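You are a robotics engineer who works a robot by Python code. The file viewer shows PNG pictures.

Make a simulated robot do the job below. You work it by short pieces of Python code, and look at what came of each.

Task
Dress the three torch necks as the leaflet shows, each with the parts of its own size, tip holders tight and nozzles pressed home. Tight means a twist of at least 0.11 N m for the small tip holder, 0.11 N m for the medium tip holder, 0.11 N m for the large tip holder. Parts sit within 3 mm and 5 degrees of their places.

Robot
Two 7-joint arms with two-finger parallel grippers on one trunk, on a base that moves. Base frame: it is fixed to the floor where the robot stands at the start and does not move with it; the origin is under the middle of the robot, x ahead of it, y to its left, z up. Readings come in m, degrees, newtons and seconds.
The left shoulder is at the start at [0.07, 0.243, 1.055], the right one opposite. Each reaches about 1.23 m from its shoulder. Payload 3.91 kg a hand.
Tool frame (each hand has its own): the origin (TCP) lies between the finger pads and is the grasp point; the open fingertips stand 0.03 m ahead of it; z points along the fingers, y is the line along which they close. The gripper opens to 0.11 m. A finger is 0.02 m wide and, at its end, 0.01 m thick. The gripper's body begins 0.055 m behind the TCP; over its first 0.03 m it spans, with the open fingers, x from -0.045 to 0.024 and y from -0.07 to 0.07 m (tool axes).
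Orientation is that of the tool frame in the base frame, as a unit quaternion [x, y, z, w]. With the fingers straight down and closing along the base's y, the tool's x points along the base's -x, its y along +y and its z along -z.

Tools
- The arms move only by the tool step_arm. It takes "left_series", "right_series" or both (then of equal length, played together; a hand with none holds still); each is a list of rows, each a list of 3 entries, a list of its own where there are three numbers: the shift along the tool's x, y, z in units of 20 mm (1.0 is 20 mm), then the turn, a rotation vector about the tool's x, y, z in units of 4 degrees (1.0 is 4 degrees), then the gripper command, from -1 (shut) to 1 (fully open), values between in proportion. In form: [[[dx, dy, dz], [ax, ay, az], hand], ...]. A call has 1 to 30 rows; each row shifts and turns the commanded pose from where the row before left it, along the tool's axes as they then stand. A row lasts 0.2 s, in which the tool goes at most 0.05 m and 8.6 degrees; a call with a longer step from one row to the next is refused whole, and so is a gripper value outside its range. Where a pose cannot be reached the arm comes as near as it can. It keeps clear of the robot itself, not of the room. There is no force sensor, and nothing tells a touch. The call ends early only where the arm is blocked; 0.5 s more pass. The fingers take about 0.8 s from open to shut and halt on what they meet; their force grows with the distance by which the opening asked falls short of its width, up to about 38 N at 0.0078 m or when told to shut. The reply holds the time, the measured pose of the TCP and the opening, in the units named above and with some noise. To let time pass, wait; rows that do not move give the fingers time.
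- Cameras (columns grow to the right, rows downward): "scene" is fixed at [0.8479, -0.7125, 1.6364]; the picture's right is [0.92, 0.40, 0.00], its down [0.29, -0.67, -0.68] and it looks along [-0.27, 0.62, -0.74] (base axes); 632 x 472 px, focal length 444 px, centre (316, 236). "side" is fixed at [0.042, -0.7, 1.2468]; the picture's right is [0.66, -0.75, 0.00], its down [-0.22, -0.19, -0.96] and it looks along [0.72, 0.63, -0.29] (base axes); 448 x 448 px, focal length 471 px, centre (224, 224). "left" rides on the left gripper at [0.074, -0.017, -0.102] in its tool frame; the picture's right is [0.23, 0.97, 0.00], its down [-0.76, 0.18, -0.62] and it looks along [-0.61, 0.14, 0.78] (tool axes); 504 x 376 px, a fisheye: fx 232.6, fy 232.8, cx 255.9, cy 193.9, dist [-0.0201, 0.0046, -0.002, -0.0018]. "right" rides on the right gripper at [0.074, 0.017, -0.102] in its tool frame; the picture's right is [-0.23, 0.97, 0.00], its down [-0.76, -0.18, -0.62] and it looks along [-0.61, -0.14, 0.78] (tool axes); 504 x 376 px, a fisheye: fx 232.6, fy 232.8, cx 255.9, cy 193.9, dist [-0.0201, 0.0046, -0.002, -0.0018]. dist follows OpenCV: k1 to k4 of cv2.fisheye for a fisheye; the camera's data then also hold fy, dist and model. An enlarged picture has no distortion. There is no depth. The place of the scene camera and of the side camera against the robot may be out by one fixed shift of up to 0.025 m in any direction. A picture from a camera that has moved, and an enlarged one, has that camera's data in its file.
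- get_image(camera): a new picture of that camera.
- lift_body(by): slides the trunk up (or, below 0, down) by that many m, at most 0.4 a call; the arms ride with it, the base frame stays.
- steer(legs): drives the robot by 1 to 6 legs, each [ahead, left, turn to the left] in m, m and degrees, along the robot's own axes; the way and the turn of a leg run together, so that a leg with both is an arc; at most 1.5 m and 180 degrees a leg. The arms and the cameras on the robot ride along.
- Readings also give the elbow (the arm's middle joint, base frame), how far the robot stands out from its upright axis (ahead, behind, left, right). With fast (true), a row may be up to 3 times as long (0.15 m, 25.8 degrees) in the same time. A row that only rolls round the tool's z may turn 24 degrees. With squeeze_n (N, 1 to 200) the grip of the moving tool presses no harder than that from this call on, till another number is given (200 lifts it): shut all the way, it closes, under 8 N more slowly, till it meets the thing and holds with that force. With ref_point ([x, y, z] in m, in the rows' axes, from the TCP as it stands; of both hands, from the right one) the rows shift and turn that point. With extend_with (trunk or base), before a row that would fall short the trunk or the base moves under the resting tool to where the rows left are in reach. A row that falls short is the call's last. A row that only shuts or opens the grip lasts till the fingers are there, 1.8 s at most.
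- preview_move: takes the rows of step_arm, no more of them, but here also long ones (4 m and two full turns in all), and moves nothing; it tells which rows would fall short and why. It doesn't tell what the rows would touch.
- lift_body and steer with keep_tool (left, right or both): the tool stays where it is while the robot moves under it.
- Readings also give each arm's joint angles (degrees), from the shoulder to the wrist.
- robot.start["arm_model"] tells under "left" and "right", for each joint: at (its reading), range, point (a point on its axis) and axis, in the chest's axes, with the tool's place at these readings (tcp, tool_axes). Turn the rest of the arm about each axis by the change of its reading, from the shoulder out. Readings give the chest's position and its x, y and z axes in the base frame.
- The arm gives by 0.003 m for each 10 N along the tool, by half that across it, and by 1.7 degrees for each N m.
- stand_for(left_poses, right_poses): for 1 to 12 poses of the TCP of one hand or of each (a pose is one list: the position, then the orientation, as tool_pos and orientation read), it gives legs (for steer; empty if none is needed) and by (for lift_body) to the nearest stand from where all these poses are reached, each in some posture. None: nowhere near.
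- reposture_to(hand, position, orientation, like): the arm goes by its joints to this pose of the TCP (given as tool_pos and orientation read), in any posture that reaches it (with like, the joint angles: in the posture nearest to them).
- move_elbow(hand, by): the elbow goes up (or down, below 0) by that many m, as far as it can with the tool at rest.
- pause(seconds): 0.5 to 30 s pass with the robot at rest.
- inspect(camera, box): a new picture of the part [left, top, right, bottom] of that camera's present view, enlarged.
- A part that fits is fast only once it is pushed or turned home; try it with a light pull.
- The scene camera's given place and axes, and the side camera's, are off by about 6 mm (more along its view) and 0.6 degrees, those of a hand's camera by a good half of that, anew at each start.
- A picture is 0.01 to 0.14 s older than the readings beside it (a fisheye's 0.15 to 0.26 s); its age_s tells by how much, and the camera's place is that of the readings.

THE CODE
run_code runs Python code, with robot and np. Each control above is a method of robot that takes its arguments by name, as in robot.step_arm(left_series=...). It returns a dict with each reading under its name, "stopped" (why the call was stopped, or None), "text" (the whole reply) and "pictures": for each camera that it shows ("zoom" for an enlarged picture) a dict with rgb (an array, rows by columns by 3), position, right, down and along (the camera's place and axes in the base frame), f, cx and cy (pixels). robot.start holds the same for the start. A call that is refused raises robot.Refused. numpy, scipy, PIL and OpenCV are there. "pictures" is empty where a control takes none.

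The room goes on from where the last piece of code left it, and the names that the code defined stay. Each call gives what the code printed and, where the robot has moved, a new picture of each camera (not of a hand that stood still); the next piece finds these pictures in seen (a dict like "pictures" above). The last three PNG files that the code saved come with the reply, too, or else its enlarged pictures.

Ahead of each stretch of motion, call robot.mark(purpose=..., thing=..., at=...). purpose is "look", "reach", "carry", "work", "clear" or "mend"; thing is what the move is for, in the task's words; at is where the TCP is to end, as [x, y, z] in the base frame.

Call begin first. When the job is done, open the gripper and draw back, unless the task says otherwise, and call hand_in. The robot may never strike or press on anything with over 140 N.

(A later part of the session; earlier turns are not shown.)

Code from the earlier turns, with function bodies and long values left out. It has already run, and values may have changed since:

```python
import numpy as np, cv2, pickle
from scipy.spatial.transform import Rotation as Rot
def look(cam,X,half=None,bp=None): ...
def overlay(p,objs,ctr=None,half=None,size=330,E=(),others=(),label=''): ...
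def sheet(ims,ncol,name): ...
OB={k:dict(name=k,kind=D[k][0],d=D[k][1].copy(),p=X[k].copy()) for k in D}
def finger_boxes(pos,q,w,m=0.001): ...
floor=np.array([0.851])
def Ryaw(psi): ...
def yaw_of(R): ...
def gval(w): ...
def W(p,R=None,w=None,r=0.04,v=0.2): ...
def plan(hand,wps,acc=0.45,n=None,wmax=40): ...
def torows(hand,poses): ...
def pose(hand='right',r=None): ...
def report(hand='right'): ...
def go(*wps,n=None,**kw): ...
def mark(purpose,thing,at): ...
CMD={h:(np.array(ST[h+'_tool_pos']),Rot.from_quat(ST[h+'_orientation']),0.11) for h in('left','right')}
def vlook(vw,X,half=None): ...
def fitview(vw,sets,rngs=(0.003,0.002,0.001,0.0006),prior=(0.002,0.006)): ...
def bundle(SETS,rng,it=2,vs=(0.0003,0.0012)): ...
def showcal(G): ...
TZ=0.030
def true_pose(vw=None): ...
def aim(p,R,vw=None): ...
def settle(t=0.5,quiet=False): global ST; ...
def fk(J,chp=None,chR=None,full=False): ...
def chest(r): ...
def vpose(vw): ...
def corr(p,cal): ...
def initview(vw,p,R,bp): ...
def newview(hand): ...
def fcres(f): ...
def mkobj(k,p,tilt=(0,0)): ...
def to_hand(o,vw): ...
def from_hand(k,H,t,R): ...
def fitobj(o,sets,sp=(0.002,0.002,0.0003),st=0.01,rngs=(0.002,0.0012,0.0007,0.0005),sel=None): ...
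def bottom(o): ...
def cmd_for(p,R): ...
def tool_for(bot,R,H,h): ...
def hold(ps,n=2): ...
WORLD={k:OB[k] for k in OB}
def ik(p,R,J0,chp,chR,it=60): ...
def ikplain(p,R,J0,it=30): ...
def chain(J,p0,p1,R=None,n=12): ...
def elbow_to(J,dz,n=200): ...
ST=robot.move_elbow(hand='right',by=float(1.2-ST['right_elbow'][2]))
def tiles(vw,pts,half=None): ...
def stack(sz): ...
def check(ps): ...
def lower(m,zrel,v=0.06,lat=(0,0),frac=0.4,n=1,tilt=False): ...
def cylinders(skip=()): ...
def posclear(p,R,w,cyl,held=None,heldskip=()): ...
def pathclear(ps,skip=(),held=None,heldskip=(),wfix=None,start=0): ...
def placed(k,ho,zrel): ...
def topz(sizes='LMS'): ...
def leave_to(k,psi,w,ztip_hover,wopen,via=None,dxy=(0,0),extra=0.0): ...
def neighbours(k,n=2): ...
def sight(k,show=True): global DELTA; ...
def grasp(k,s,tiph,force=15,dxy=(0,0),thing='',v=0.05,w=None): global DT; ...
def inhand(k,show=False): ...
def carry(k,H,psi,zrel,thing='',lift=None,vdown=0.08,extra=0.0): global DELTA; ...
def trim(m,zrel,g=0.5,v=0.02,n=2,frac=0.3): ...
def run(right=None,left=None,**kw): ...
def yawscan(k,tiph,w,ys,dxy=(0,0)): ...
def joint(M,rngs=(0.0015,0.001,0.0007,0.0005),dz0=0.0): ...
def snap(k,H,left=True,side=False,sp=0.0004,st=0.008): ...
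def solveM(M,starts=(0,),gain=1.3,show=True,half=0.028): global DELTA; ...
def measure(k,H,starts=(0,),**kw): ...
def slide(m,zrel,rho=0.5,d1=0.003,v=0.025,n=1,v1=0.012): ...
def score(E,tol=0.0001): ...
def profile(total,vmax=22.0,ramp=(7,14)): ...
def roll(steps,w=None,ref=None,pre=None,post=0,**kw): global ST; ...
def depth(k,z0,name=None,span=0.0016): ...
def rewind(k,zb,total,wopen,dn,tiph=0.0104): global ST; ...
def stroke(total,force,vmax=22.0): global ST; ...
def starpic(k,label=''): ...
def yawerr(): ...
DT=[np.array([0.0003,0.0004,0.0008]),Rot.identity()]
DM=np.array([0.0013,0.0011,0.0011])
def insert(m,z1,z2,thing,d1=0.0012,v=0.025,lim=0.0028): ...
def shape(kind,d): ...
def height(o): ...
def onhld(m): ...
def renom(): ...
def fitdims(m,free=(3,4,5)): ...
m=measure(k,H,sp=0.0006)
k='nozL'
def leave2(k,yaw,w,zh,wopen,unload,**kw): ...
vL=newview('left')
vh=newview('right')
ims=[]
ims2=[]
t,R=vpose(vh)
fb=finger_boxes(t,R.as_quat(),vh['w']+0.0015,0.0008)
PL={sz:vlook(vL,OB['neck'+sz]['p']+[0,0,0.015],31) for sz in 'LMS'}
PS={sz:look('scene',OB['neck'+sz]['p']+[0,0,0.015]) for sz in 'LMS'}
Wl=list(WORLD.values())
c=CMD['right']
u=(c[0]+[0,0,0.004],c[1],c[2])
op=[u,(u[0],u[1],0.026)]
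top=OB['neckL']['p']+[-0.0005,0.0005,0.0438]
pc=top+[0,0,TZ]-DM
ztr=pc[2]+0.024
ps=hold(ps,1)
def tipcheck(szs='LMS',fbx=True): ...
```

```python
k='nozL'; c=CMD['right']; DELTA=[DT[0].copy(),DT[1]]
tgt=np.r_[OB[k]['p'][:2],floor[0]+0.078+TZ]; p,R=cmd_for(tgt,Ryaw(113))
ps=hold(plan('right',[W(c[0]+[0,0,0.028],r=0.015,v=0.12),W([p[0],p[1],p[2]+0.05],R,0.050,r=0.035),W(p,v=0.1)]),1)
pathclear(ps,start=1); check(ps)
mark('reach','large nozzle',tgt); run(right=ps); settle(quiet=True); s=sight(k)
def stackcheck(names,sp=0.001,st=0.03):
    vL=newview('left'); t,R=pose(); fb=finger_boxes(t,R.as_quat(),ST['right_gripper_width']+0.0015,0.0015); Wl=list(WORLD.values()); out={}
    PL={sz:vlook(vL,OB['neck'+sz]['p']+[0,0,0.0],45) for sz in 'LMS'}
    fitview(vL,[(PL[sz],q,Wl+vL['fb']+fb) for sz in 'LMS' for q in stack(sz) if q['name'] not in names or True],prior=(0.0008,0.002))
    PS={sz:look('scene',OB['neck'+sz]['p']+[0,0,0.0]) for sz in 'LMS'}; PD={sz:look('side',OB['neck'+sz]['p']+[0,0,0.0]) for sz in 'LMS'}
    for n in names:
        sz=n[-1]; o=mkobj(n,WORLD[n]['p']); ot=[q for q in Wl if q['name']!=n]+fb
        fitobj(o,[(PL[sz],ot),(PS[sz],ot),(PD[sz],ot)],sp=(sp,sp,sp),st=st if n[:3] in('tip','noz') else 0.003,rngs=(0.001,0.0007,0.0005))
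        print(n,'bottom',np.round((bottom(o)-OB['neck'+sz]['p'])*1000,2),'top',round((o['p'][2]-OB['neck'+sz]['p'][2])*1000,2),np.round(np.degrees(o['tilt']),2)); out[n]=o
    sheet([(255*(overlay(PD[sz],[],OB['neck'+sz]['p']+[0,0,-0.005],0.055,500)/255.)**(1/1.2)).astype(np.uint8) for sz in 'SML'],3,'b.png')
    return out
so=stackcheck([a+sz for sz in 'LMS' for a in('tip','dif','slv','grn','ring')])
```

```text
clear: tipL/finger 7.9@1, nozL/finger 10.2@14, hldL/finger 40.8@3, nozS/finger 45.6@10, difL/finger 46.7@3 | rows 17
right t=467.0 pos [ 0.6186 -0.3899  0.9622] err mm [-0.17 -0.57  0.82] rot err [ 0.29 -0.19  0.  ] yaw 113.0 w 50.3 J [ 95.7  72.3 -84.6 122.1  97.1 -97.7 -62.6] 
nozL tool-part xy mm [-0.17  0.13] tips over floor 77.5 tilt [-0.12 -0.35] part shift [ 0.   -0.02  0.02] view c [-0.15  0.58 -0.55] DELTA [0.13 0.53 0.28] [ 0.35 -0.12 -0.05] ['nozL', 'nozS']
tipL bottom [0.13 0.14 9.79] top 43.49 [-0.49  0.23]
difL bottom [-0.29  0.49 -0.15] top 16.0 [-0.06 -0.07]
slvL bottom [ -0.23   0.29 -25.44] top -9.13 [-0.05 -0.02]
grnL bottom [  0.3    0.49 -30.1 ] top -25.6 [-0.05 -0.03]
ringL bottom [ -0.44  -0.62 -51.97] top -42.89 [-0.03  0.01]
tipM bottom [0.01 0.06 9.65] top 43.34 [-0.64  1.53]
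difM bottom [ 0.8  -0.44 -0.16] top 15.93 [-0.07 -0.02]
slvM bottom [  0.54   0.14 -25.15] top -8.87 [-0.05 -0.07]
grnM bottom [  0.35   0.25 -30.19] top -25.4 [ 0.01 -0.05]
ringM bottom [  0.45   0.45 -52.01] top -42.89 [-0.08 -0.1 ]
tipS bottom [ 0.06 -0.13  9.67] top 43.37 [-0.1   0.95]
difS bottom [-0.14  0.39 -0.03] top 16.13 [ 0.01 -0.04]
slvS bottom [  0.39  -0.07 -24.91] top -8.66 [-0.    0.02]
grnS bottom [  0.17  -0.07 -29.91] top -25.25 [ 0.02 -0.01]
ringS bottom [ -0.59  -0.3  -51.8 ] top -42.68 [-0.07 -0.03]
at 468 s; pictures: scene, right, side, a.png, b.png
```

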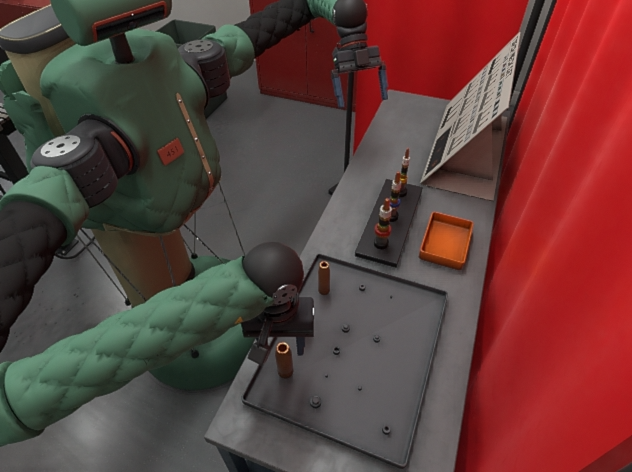

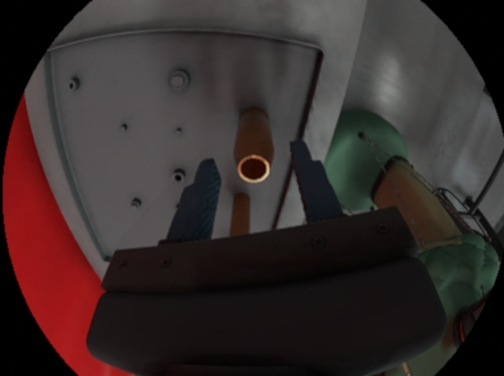

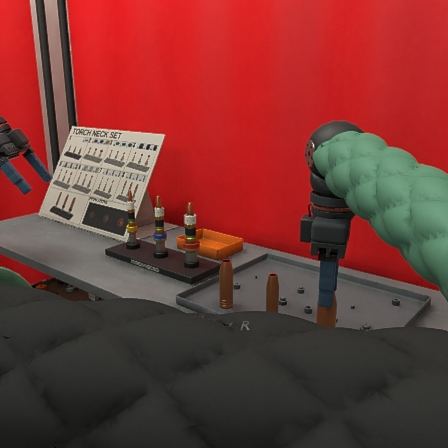

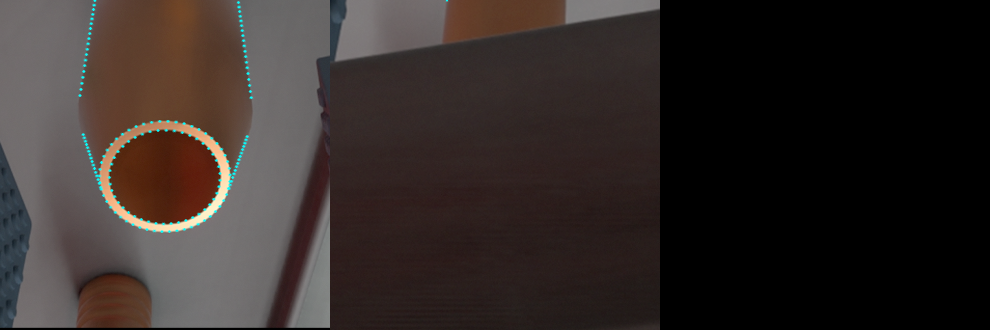

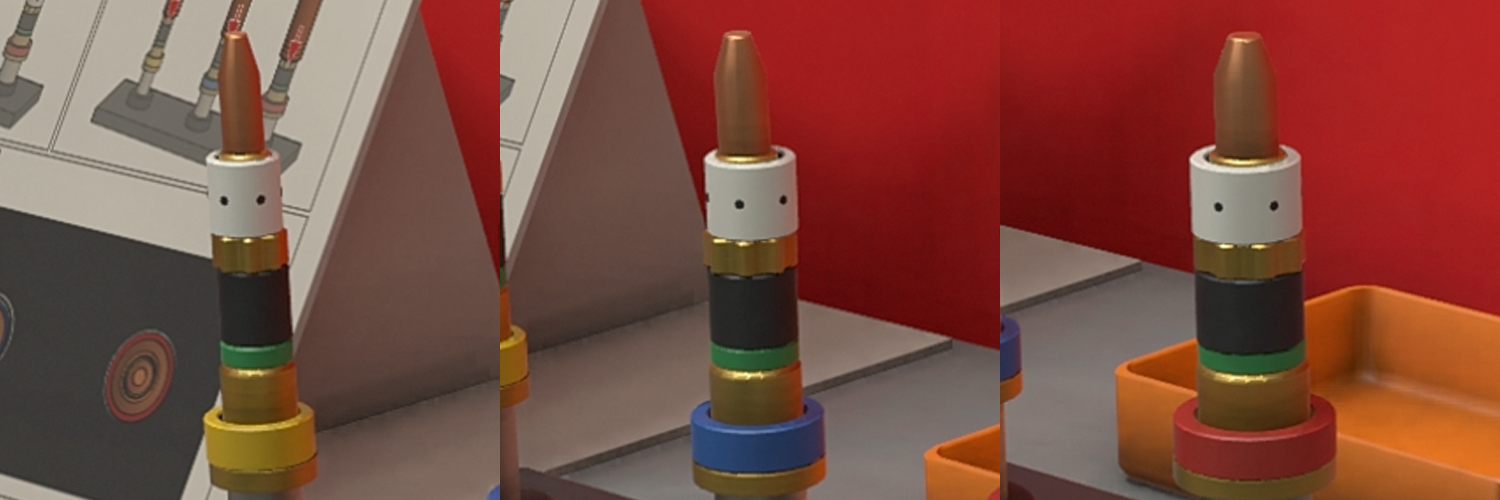

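```python
for n,o in so.items(): WORLD[n]['p'][:]=o['p']; WORLD[n]['tilt'][:]=o['tilt'] if n[:3]=='tip' else 0
grasp(k,s,0.038,force=35,thing='large nozzle',v=0.08); H=inhand(k)
ps,tg=carry(k,H,113,0.0225,vdown=0.06)
for q in ps: print(np.round(q[0],4),round(yaw_of(q[1]),1),round(q[2],4))
```

```text
clear: peg/finger 38.8@2 | rows 4
right t=469.3 pos [ 0.6184 -0.3906  0.921 ] err mm [-0.42 -1.21 -0.54] rot err [ 0.1  -0.06  0.  ] yaw 113.0 w 29.8 J [ 92.4  72.7 -85.6 122.8  93.9 -94.9 -62.7] 
nozL in hand [  0.07   0.18 -20.96] axis [-0.04  0.09] bottom beyond tips 36.9 shift [ 0.18 -1.4  -0.03] w 29.8 d 29.6
clear: tipL/finger 15.9@19, nozS/held 32.8@5, peg/finger 47.2@1, nozM/held 54.6@8, peg/held 58.1@1 | rows 21
[ 0.6188 -0.3894  0.9299] 113.0 0.0
[ 0.6188 -0.3894  0.9543] 113.0 0.0
[ 0.6188 -0.3894  0.9832] 113.0 0.0
[ 0.6191 -0.388   1.012 ] 113.0 0.0
[ 0.6225 -0.3704  1.0334] 113.0 0.0
[ 0.6293 -0.3356  1.0427] 113.0 0.0
[ 0.6364 -0.2988  1.0515] 113.0 0.0
[ 0.6435 -0.262   1.0603] 113.0 0.0
[ 0.6507 -0.2252  1.069 ] 113.0 0.0
[ 0.6578 -0.1884  1.0778] 113.0 0.0
[ 0.6649 -0.1516  1.0866] 113.0 0.0
[ 0.6721 -0.1147  1.0953] 113.0 0.0
[ 0.6791 -0.0786  1.1023] 113.0 0.0
[ 0.6846 -0.0503  1.1047] 113.0 0.0
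[ 0.6881 -0.0322  1.102 ] 113.0 0.0
[ 0.6893 -0.0261  1.0923] 113.0 0.0
[ 0.6894 -0.0256  1.0808] 113.0 0.0
[ 0.6894 -0.0256  1.0692] 113.0 0.0
[ 0.6894 -0.0256  1.0578] 113.0 0.0
[ 0.6894 -0.0256  1.0528] 113.0 0.0
[ 0.6894 -0.0256  1.0528] 113.0 0.0
at 469 s; pictures: scene, right, side, b.png
```

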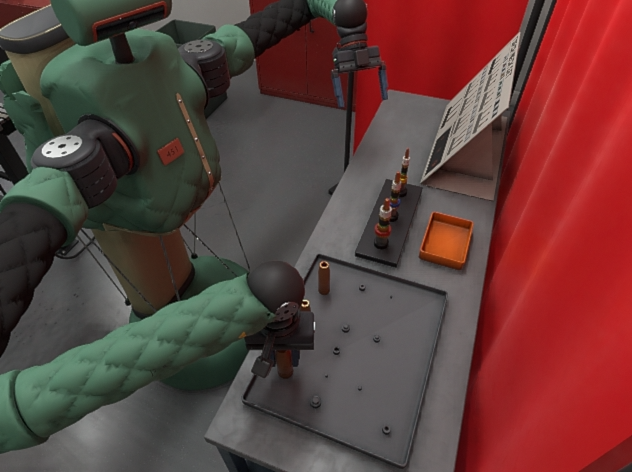

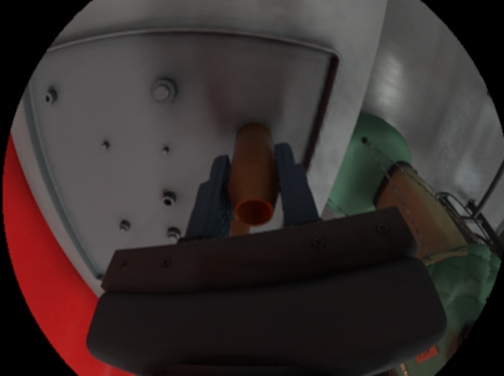

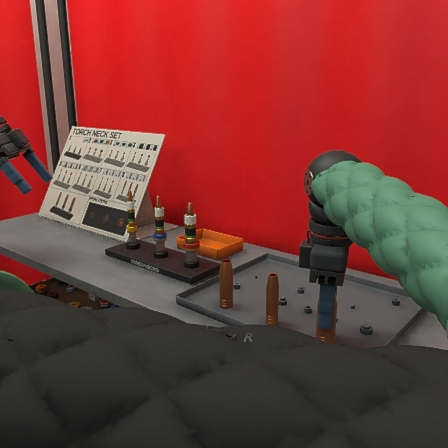

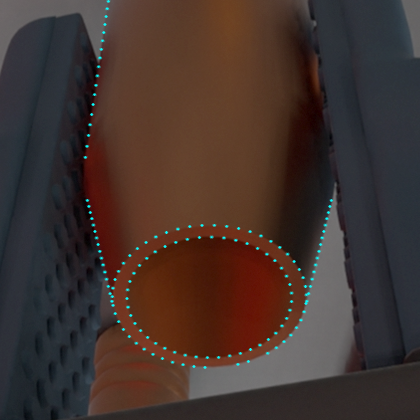

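```python
settle(); WORLD[k]=OB[k]; H=inhand(k)
ps,tg=carry(k,H,113,0.0225,vdown=0.06)
```

```text
right t=469.8 pos [ 0.6184 -0.3906  0.9212] err mm [-0.42 -1.21 -0.34] rot err [ 0.1  -0.06  0.  ] yaw 113.0 w 29.8 J [ 92.4  72.7 -85.6 122.8  93.9 -94.9 -62.8] 
nozL in hand [ -0.01   0.12 -20.88] axis [-0.07  0.09] bottom beyond tips 37.0 shift [ 0.16 -1.31  0.09] w 29.8 d 29.6
clear: tipL/finger 16.0@19, nozS/held 32.9@5, peg/finger 47.2@1, nozM/held 54.6@8, peg/held 58.1@1 | rows 21
at 470 s; pictures: scene, side, b.png
```

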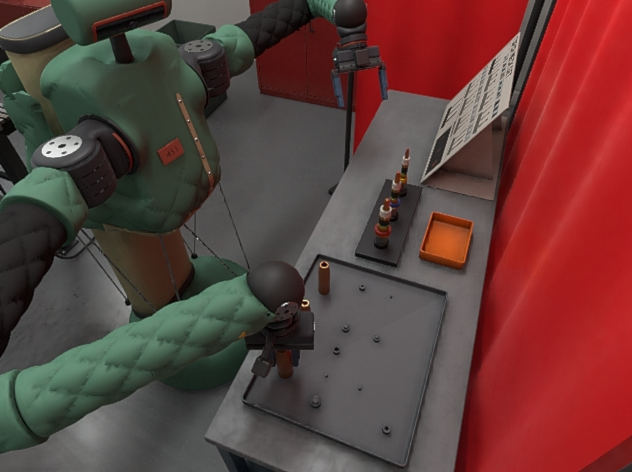

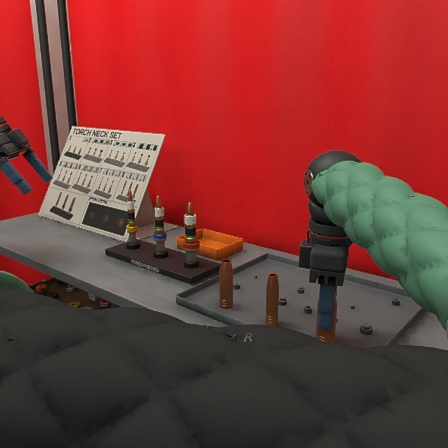

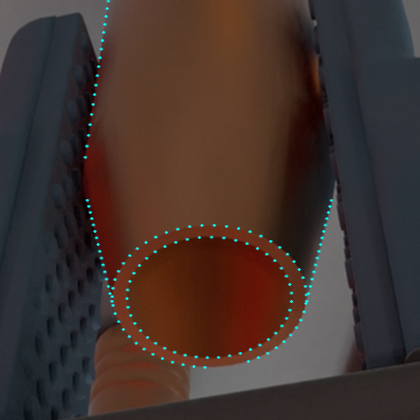

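```python
mark('carry','large nozzle',tg); run(right=ps); settle(quiet=True)
m=measure(k,H,sp=0.0004,st=0.006)
sheet([(255*(overlay(p,[],bottom(m['ho'])+[0,0,0.004],0.025,480)/255.)**(1/1.4)).astype(np.uint8) for p in m['show']],3,'b.png')
for o in stack('L'): print(o['name'],np.round((o['p']-OB['neckL']['p'])*1000,2))
```

```text
right t=474.3 pos [ 0.6907 -0.0251  1.0518] err mm [ 1.38  0.56 -1.08] rot err [ 0.1  -0.06  0.  ] yaw 113.0 w 29.8 J [102.4  32.2 -83.9 107.6 103.5 -98.5 -36. ] 
nozL bottom-neck top mm [ 0.58  0.19 20.3 ] tilt [-0.24  0.1 ] in-hand change [ 0.02  0.04 -0.12] | med res  right 0.03(67) right 0.03(43) right 0.04(156) right 0.04(126) left 0.10(73) scene 0.07(192)
   view c [ 0.33  0.63 -0.33] DELTA [ 1.74  1.22 -1.42] [-0.05 -0.06 -0.02]
neckL [0. 0. 0.]
ringL [ -0.5   -0.56 -43.03]
grnL [  0.32   0.42 -25.72]
slvL [-0.22  0.13 -9.15]
hldL [ 0.44 -0.52 18.15]
difL [-0.36  0.62 15.84]
tipL [-0.16  0.28 43.49]
at 475 s; pictures: scene, right, side, a.png, b.png
```

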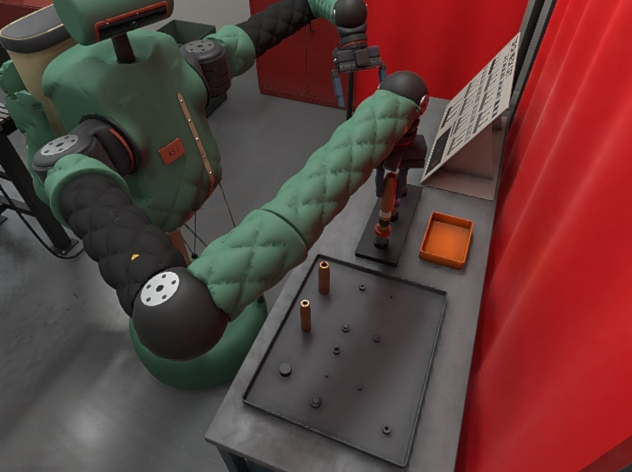

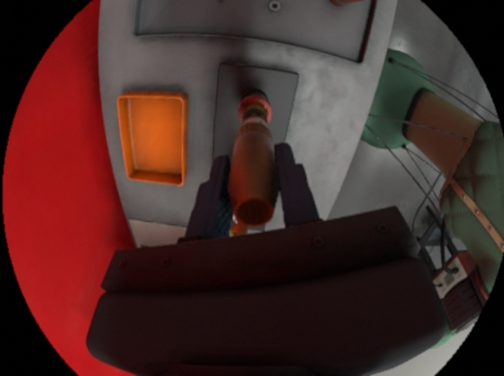

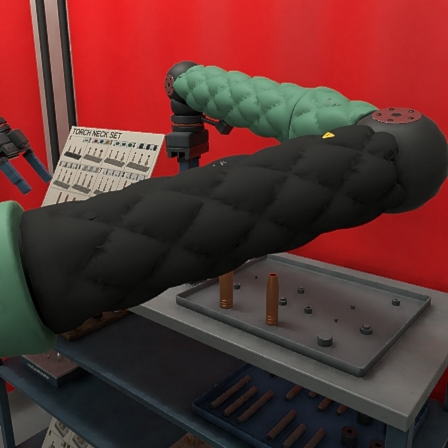

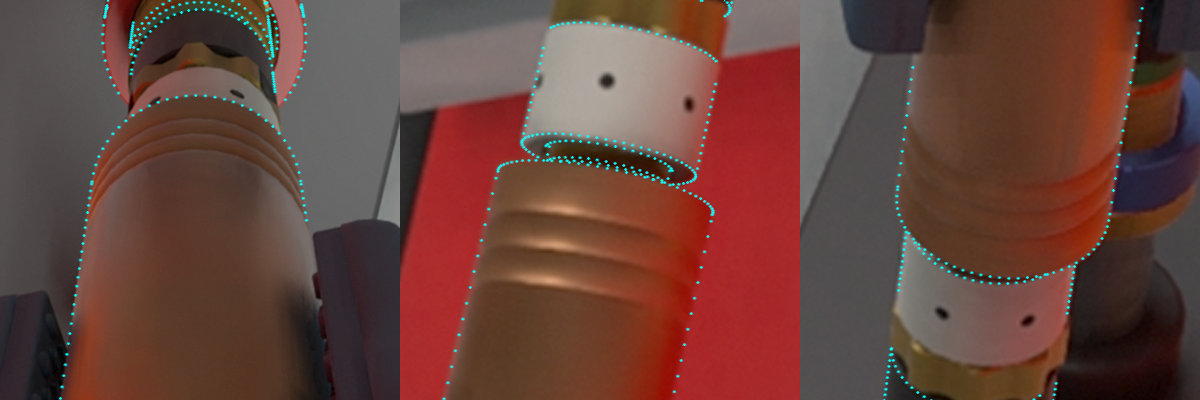

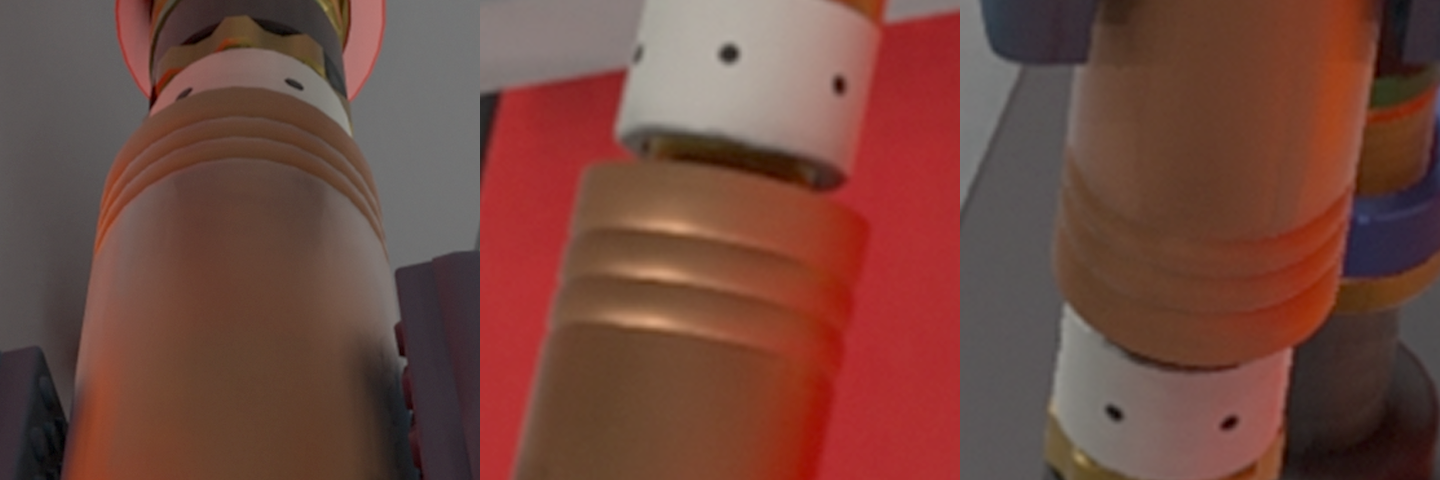

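```python
def descend(m,stages,thing,lat=(0,0),lim=0.0030,d1=0.001):
    m2=dict(m); m2['off']=m['off']-np.r_[lat,0]; ps=slide(m2,stages[0],d1=d1,v=0.014,v1=0.008,n=0)
    mark('carry',thing,ps[-1][0]+DM+[0,0,-0.043-stages[0]]); z=stages[0]
    for i,zz in enumerate(stages):
        if i: 
            dl=np.r_[-np.array(lat),0] if i==1 else 0
            ps=plan('right',[W(CMD['right'][0]+[0,0,zz-z]+dl,v=0.03)])
        run(right=ps); z=zz; lag=pose()[0][2]-CMD['right'][0][2]-DM[2]
        if lag>lim: print('HELD UP',zz,lag); break
    settle(quiet=True); return z
H=m['H']; z=descend(m,[0.011,-0.0055,-0.0145,-0.0355],'large nozzle',lat=(-0.00015,0.0003))
m=measure(k,H,sp=0.0004,st=0.006)
```

```text
right t=476.2 pos [ 0.6894 -0.0234  1.0431] err mm [0.59 2.09 0.78] rot err [-0. -0.  0.] yaw 113.0 w 29.8 J [102.4  32.2 -84.7 107.9 103.3 -97.7 -35.9] 
right t=477.4 pos [ 0.6904 -0.0238  1.0275] err mm [1.44 1.99 1.68] rot err [ 0.1  -0.06  0.  ] yaw 113.0 w 29.8 J [101.3  32.4 -85.1 108.5 102.2 -97.  -35.8] 
right t=478.2 pos [ 0.6911 -0.0225  1.023 ] err mm [2.14 3.29 6.18] rot err [-0.19 -0.29 -0.16] yaw 112.8 w 29.8 J [101.   32.3 -85.3 108.6 101.6 -96.8 -35.7] 
HELD UP -0.0145 0.0050756261076457705
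nozL bottom-neck top mm [ 0.36  1.19 -8.8 ] tilt [-0.38  0.6 ] in-hand change [-0.05  0.03 -0.1 ] | med res  right 0.03(67) right 0.03(48) right 0.05(154) right 0.05(141) left 0.10(79) scene 0.07(176)
   view c [ 0.   -0.48 -0.28] DELTA [1.73 2.98 5.44] [-0.29 -0.1   0.01]
at 479 s; pictures: scene, right, side, a.png
```

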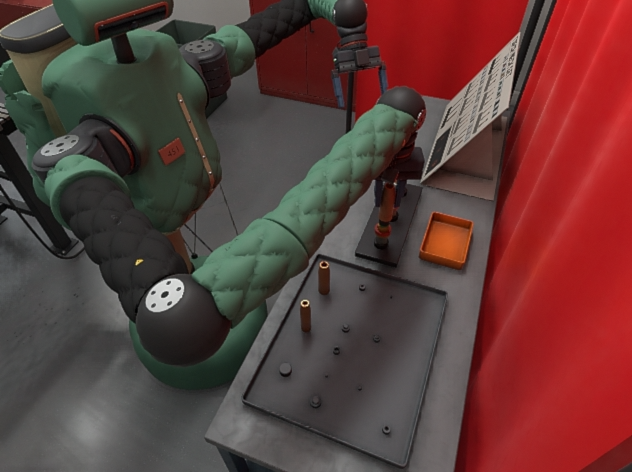

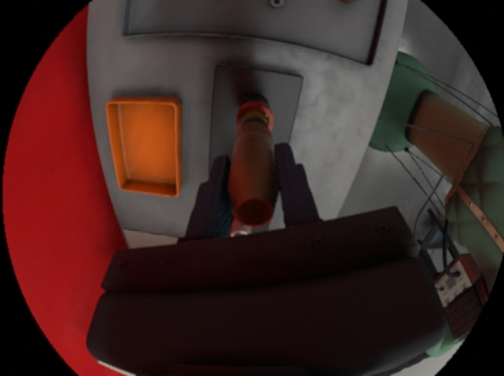

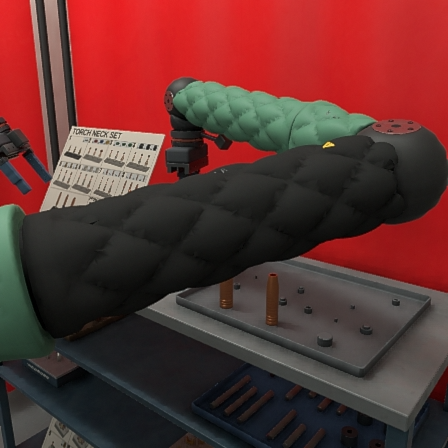

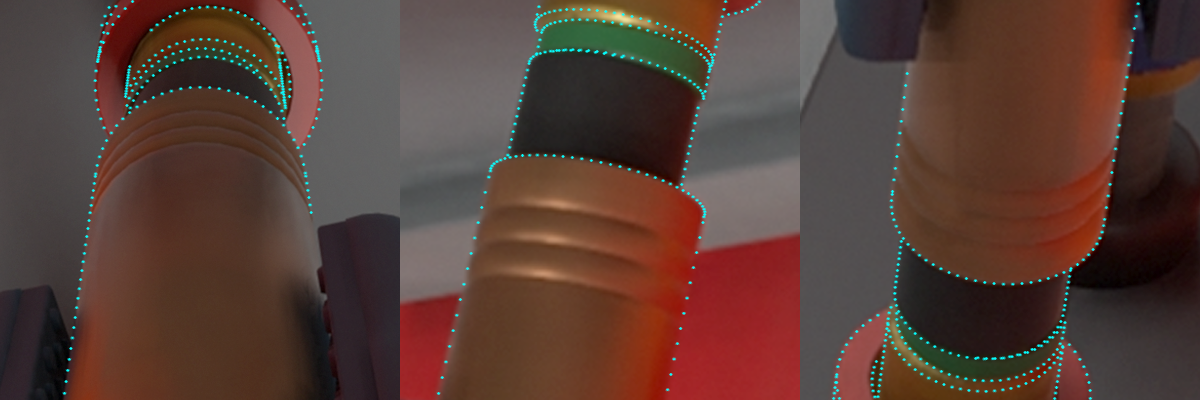

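```python
H=m['H']; c=CMD['right']
ps=plan('right',[W(c[0]+[-0.0003,-0.0007,0.0025],r=0.0005,v=0.012),W(c[0]+[-0.0007,-0.0016,0.0025],r=0.0005,v=0.005),W(c[0]+[-0.0005,-0.0012,-0.0005],v=0.012)])
mark('carry','large nozzle',c[0]+DM+[0,0,-0.0285]); run(right=ps); lag=pose()[0][2]-CMD['right'][0][2]-DM[2]; print(len(ps),lag)
if lag<0.003: run(right=plan('right',[W(CMD['right'][0]+[0,0,-0.0075],v=0.03)]))
settle(quiet=True); m=measure(k,H,sp=0.0004,st=0.006)
for o in stack('L'): print(o['name'],np.round((o['p']-OB['neckL']['p'])*1000,2))
```

```text
right t=479.8 pos [ 0.6905 -0.025   1.0186] err mm [2.04 1.99 2.28] rot err [ 0.03 -0.16  0.  ] yaw 113.0 w 29.8 J [100.7  32.6 -85.3 108.9 101.5 -96.7 -35.7] 
4 0.0011756261076457562
right t=480.9 pos [ 0.6905 -0.0263  1.0105] err mm [2.04 0.69 1.68] rot err [ 0.13 -0.22  0.  ] yaw 113.0 w 29.8 J [100.1  32.9 -85.4 109.3 100.9 -96.1 -35.6] 
nozL bottom-neck top mm [ -0.29  -1.01 -20.65] tilt [-0.4   0.06] in-hand change [-0.02 -0.04  0.03] | med res  right 0.03(67) right 0.03(52) right 0.04(154) right 0.04(136) left 0.10(88) scene 0.09(181)
   view c [-0.03  0.64  0.02] DELTA [1.54 1.3  1.62] [ 0.23 -0.18  0.09]
neckL [0. 0. 0.]
ringL [ -0.49  -0.6  -42.99]
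grnL [  0.17   0.53 -25.69]
slvL [-0.46  0.48 -8.95]
hldL [ 0.44 -0.52 18.15]
difL [-0.36  0.62 15.84]
tipL [-0.16  0.28 43.49]
at 481 s; pictures: scene, right, side, a.png
```

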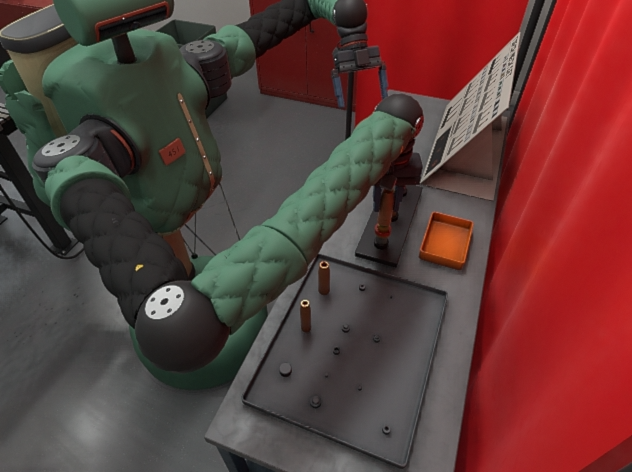

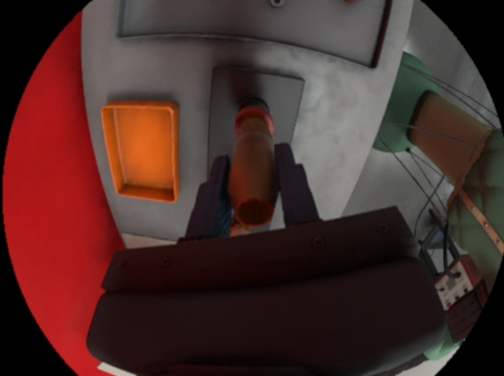

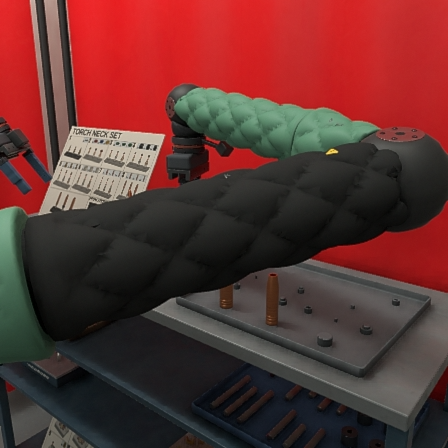

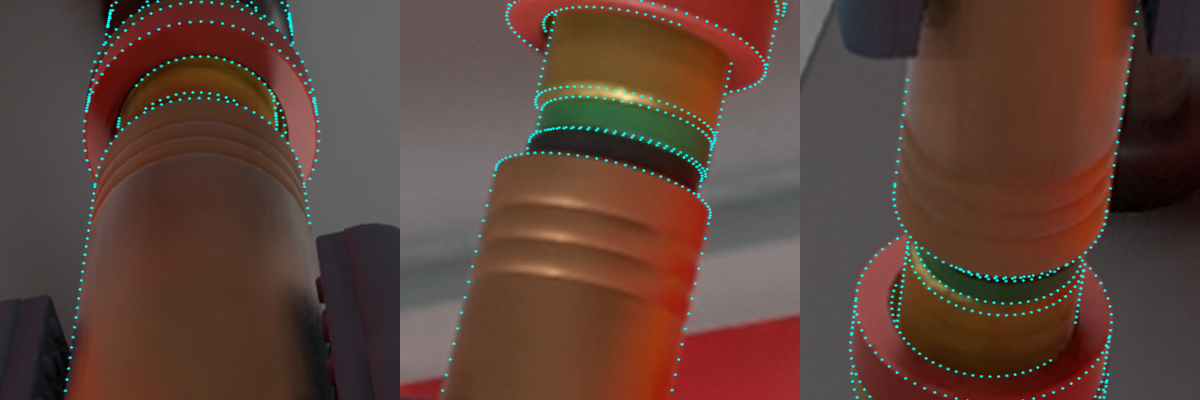

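```python
H=m['H']; c=CMD['right']
def lagz(): return pose()[0][2]-CMD['right'][0][2]-DM[2]
mark('carry','large nozzle',c[0]+DM+[0,0,-0.022])
run(right=plan('right',[W(c[0]+[0.0004,0.0010,-0.002],r=0.001,v=0.01),W(c[0]+[0.0004,0.0010,-0.0140],v=0.02)]))
settle(quiet=True); m=measure(k,H,sp=0.0004,st=0.006)
```

```text
right t=482.6 pos [ 0.6892 -0.0259  1.0056] err mm [ 0.34  0.09 10.78] rot err [ 0.48 -0.32  0.  ] yaw 113.0 w 29.8 J [ 99.9  33.  -86.  109.5 100.4 -95.4 -35.7] 
nozL bottom-neck top mm [ -0.83  -0.77 -25.65] tilt [-0.51 -0.28] in-hand change [ 0.18  0.08 -0.23] | med res  right 0.02(67) right 0.03(53) right 0.05(151) right 0.06(131) left 0.08(87) scene 0.09(174)
   view c [-0.09  0.22 -0.21] DELTA [ 0.49  0.24 10.39] [ 0.26 -0.32 -0.14]
at 483 s; pictures: scene, right, side, a.png
```

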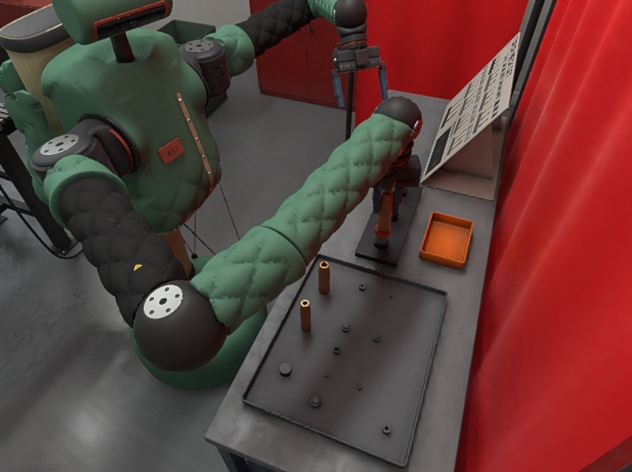

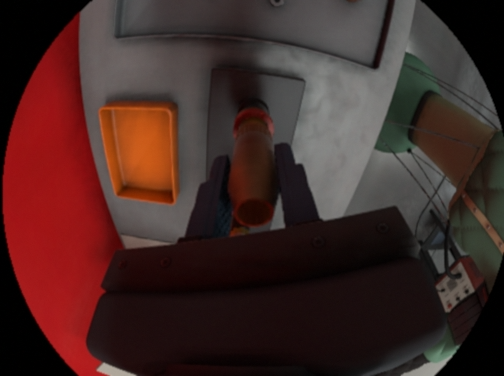

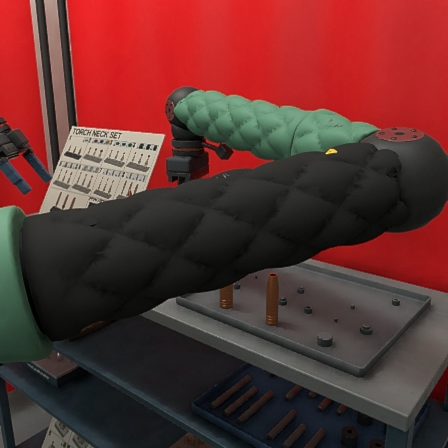

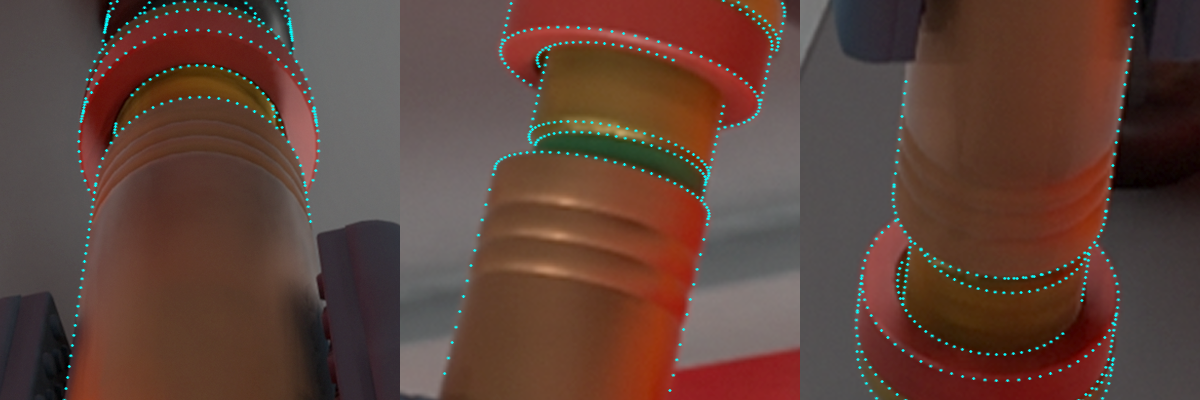

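```python
H=m['H']; c=CMD['right']
ps=plan('right',[W(c[0]+[0.0003,0.0004,0.0068],r=0.0005,v=0.025),W(c[0]+[0.0013,0.0016,0.0068],r=0.0005,v=0.005),W(c[0]+[0.0005,0.0005,0.006],v=0.008)])
mark('carry','large nozzle',c[0]+DM+[0,0,-0.008]); run(right=ps); print(len(ps),lagz())
settle(quiet=True); m=measure(k,H,sp=0.0004,st=0.006)
```

```text
right t=484.5 pos [ 0.6898 -0.0252  1.0017] err mm [0.44 0.29 0.88] rot err [ 0.1  -0.06  0.  ] yaw 113.0 w 29.8 J [ 99.7  32.8 -86.1 109.5 100.3 -95.5 -35.5] 
5 -0.00022437389235408964
nozL bottom-neck top mm [ -0.39  -0.16 -29.38] tilt [-0.21 -0.07] in-hand change [ 0.   -0.05 -0.02] | med res  right 0.02(67) right 0.02(53) right 0.05(151) right 0.05(130) left 0.11(85) scene 0.07(174)
   view c [ 0.42 -0.18 -0.03] DELTA [0.74 0.55 0.64] [ 0.   -0.06  0.04]
at 485 s; pictures: scene, right, side, a.png
```

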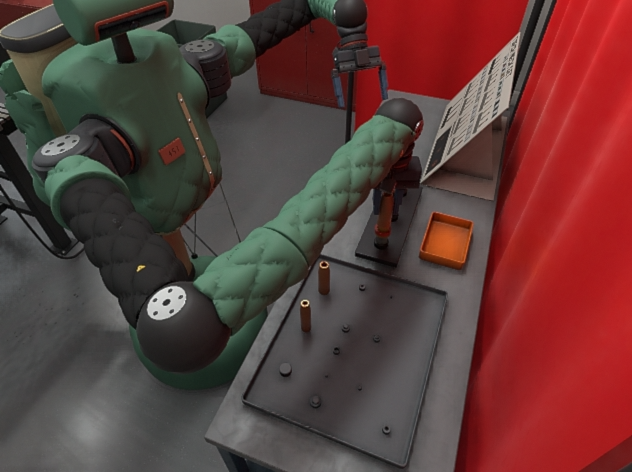

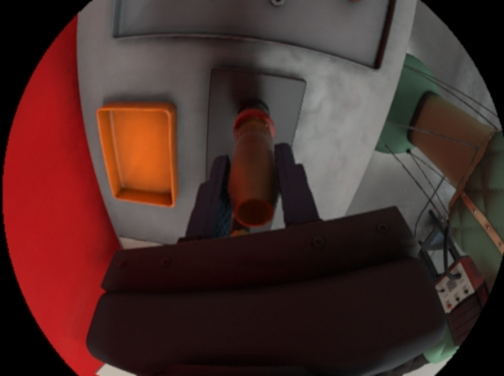

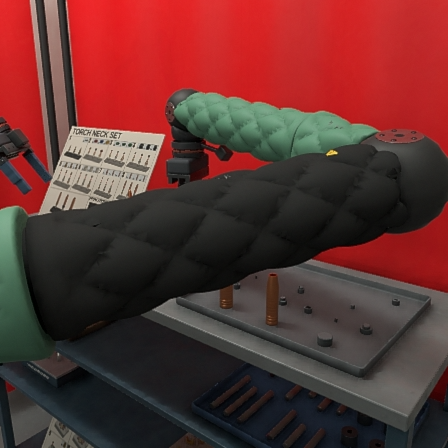

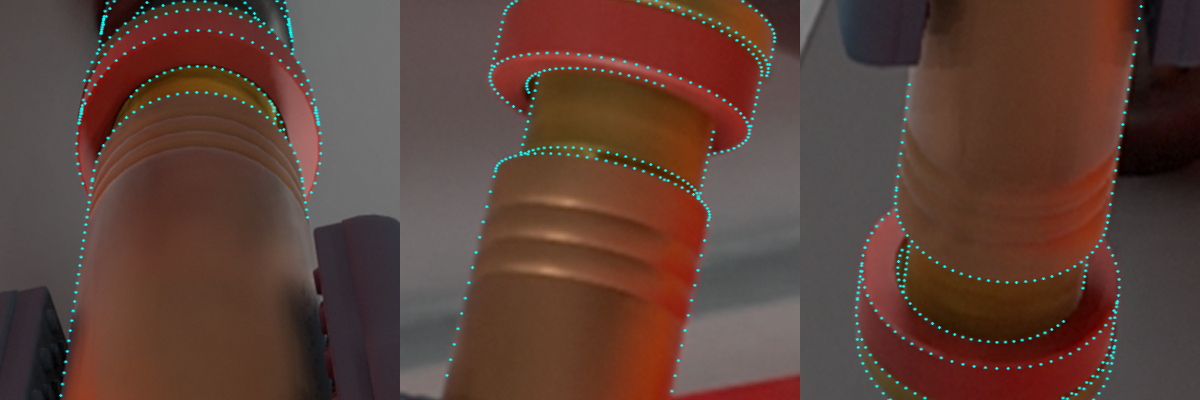

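```python
H=m['H']; c=CMD['right']
mark('work','large nozzle',c[0]+DM+[0,0,-0.0135])
run(right=plan('right',[W(c[0]+[0.0001,0,-0.0070],v=0.014)])); print(lagz())
if lagz()<0.003:
    run(right=plan('right',[W(CMD['right'][0]+[0,0,-0.0075],v=0.014)])); print(lagz())
settle(quiet=True); m=measure(k,H,sp=0.0005,st=0.006)
```

```text
right t=486.1 pos [ 0.689  -0.0261  0.9947] err mm [-0.46 -0.61  0.88] rot err [ 0.16 -0.38 -0.16] yaw 112.8 w 29.8 J [ 99.2  33.  -86.2 109.7  99.7 -95.1 -35.5] 
-0.00022437389235408964
right t=486.9 pos [ 0.6905 -0.0244  0.994 ] err mm [1.04 1.09 7.68] rot err [0.13 0.19 0.1 ] yaw 113.1 w 29.8 J [ 99.   32.8 -86.3 109.3  99.8 -95.3 -35.7] 
0.006575626107645827
nozL bottom-neck top mm [  0.06  -0.06 -38.47] tilt [ 0.3  -0.13] in-hand change [-0.01 -0.1   0.07] | med res  right 0.04(66) right 0.04(54) right 0.05(150) right 0.05(128) left 0.09(89) scene 0.08(169)
   view c [-0.1  -0.19 -0.47] DELTA [1.68 0.51 6.11] [0.01 0.23 0.12]
at 487 s; pictures: scene, right, side, a.png
```

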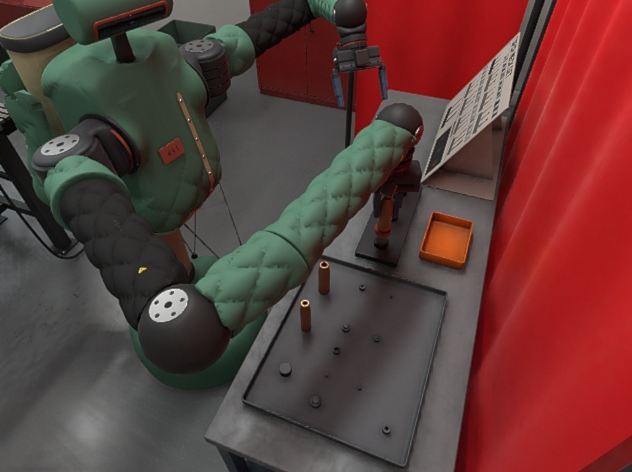

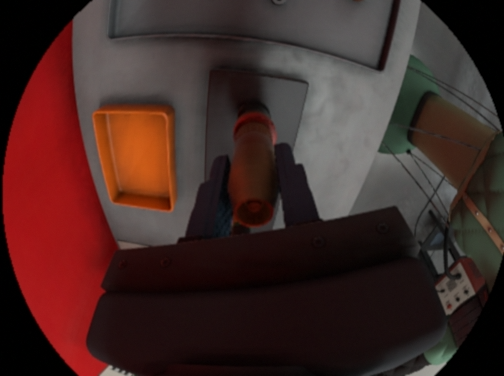

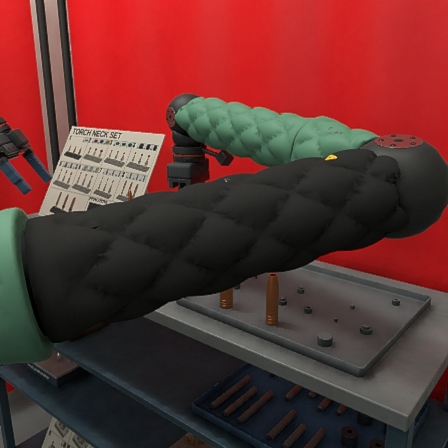

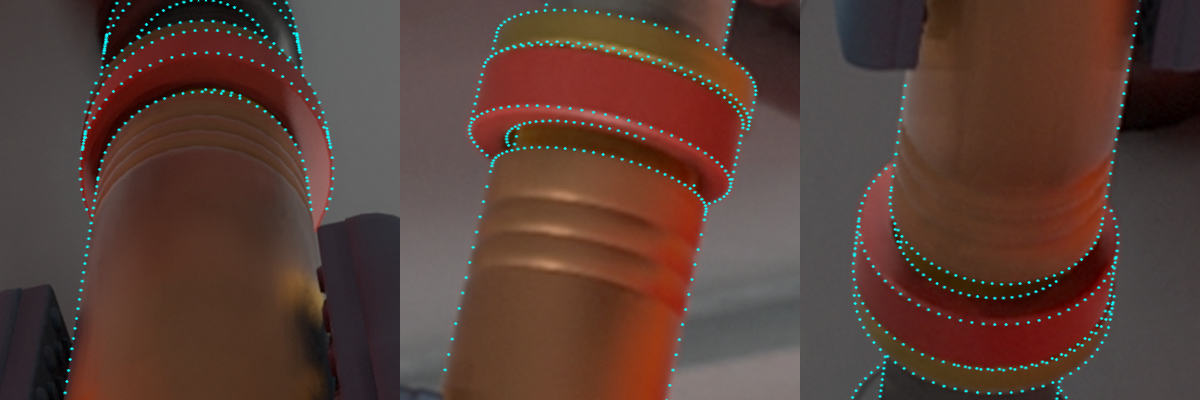

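```python
H=m['H']; c=CMD['right']
run(right=hold(plan('right',[W(c[0]+[0.0002,-0.0003,-0.0070],v=0.012)]),1),squeeze_n=200); print(lagz())
settle(quiet=True); m=measure(k,H,sp=0.0006,st=0.006,starts=(0,))
```

```text
right t=488.5 pos [ 0.6906 -0.0266  0.9876] err mm [ 0.94 -0.81  8.28] rot err [ 0.03 -0.16  0.  ] yaw 113.0 w 29.8 J [ 98.7  32.9 -86.4 109.6  99.2 -95.  -35.6] 
0.007175626107645872
nozL bottom-neck top mm [ -0.01   0.05 -42.52] tilt [-0.12 -0.25] in-hand change [-0.01 -0.04  0.01] | med res  right 0.04(66) right 0.06(56) right 0.04(150) right 0.05(126) left 0.13(87) scene 0.09(169)
   view c [0.36 0.85 0.2 ] DELTA [0.92 0.74 9.08] [ 0.06 -0.23  0.03]
at 489 s; pictures: scene, right, side, a.png
```

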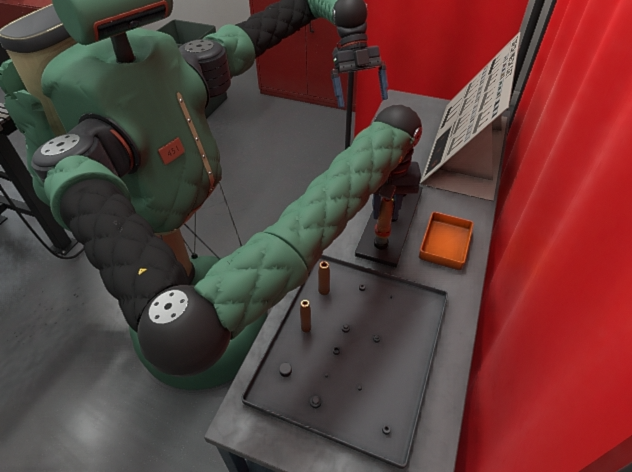

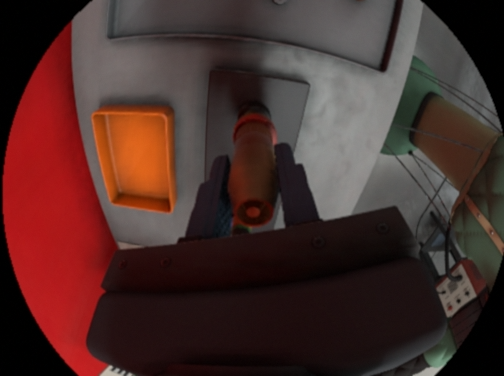

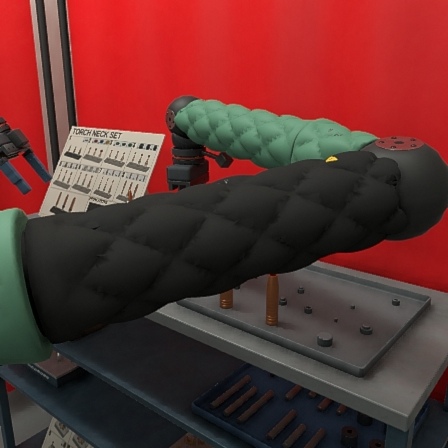

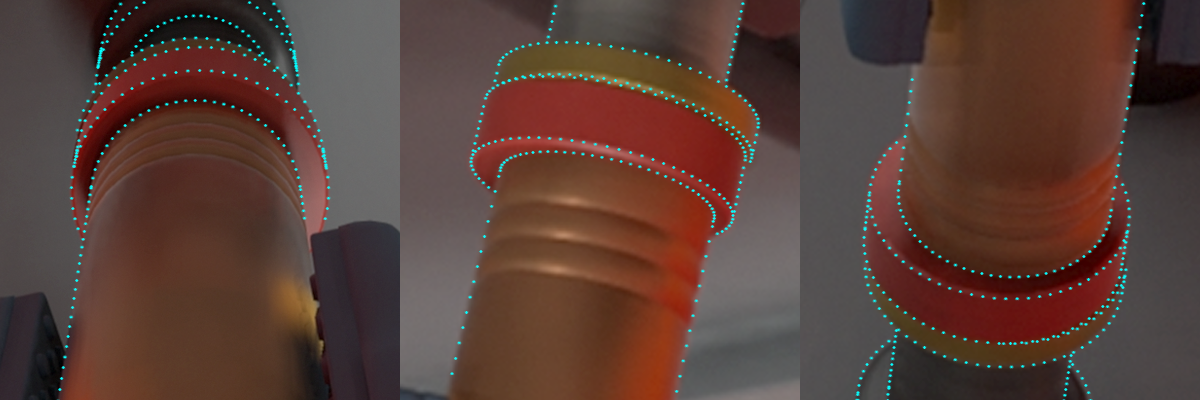

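```python
H=m['H']; c=CMD['right']
run(right=hold(plan('right',[W(c[0]+[0,0,-0.0045],v=0.012)]),1)); print(lagz())
settle(quiet=True); m=measure(k,H,sp=0.0006,st=0.006)
print(np.round((WORLD['ringL']['p']-OB['neckL']['p'])*1000,2))
X=OB['neckL']['p']+[0,0,-0.043]; P=[vlook(m['vh'],X,31),vlook(m['vL'],X,31),look('scene',X)]
sheet([(255*(overlay(p,[],X,0.022,460)/255.)**(1/1.5)).astype(np.uint8) for p in P],3,'b.png')
```

```text
right t=489.9 pos [ 0.6905 -0.0262  0.9877] err mm [ 0.84 -0.41 12.88] rot err [ 0.19 -0.13 -0.32] yaw 112.7 w 29.6 J [ 98.5  32.9 -86.4 109.6  99.1 -94.9 -35.4] 
0.01177562610764581
nozL bottom-neck top mm [ -0.     0.06 -42.8 ] tilt [-0.18 -0.03] in-hand change [-0.31 -0.06 -1.48] | med res  right 0.02(32) right 0.04(22) right 0.06(140) right 0.06(115) left 0.10(48) scene 0.10(130)
   view c [ 0.43  0.61 -0.12] DELTA [ 0.9   0.8  11.82] [ 0.12 -0.23 -0.21]
[ -0.51  -0.62 -43.03]
at 490 s; pictures: scene, side, a.png, b.png
```

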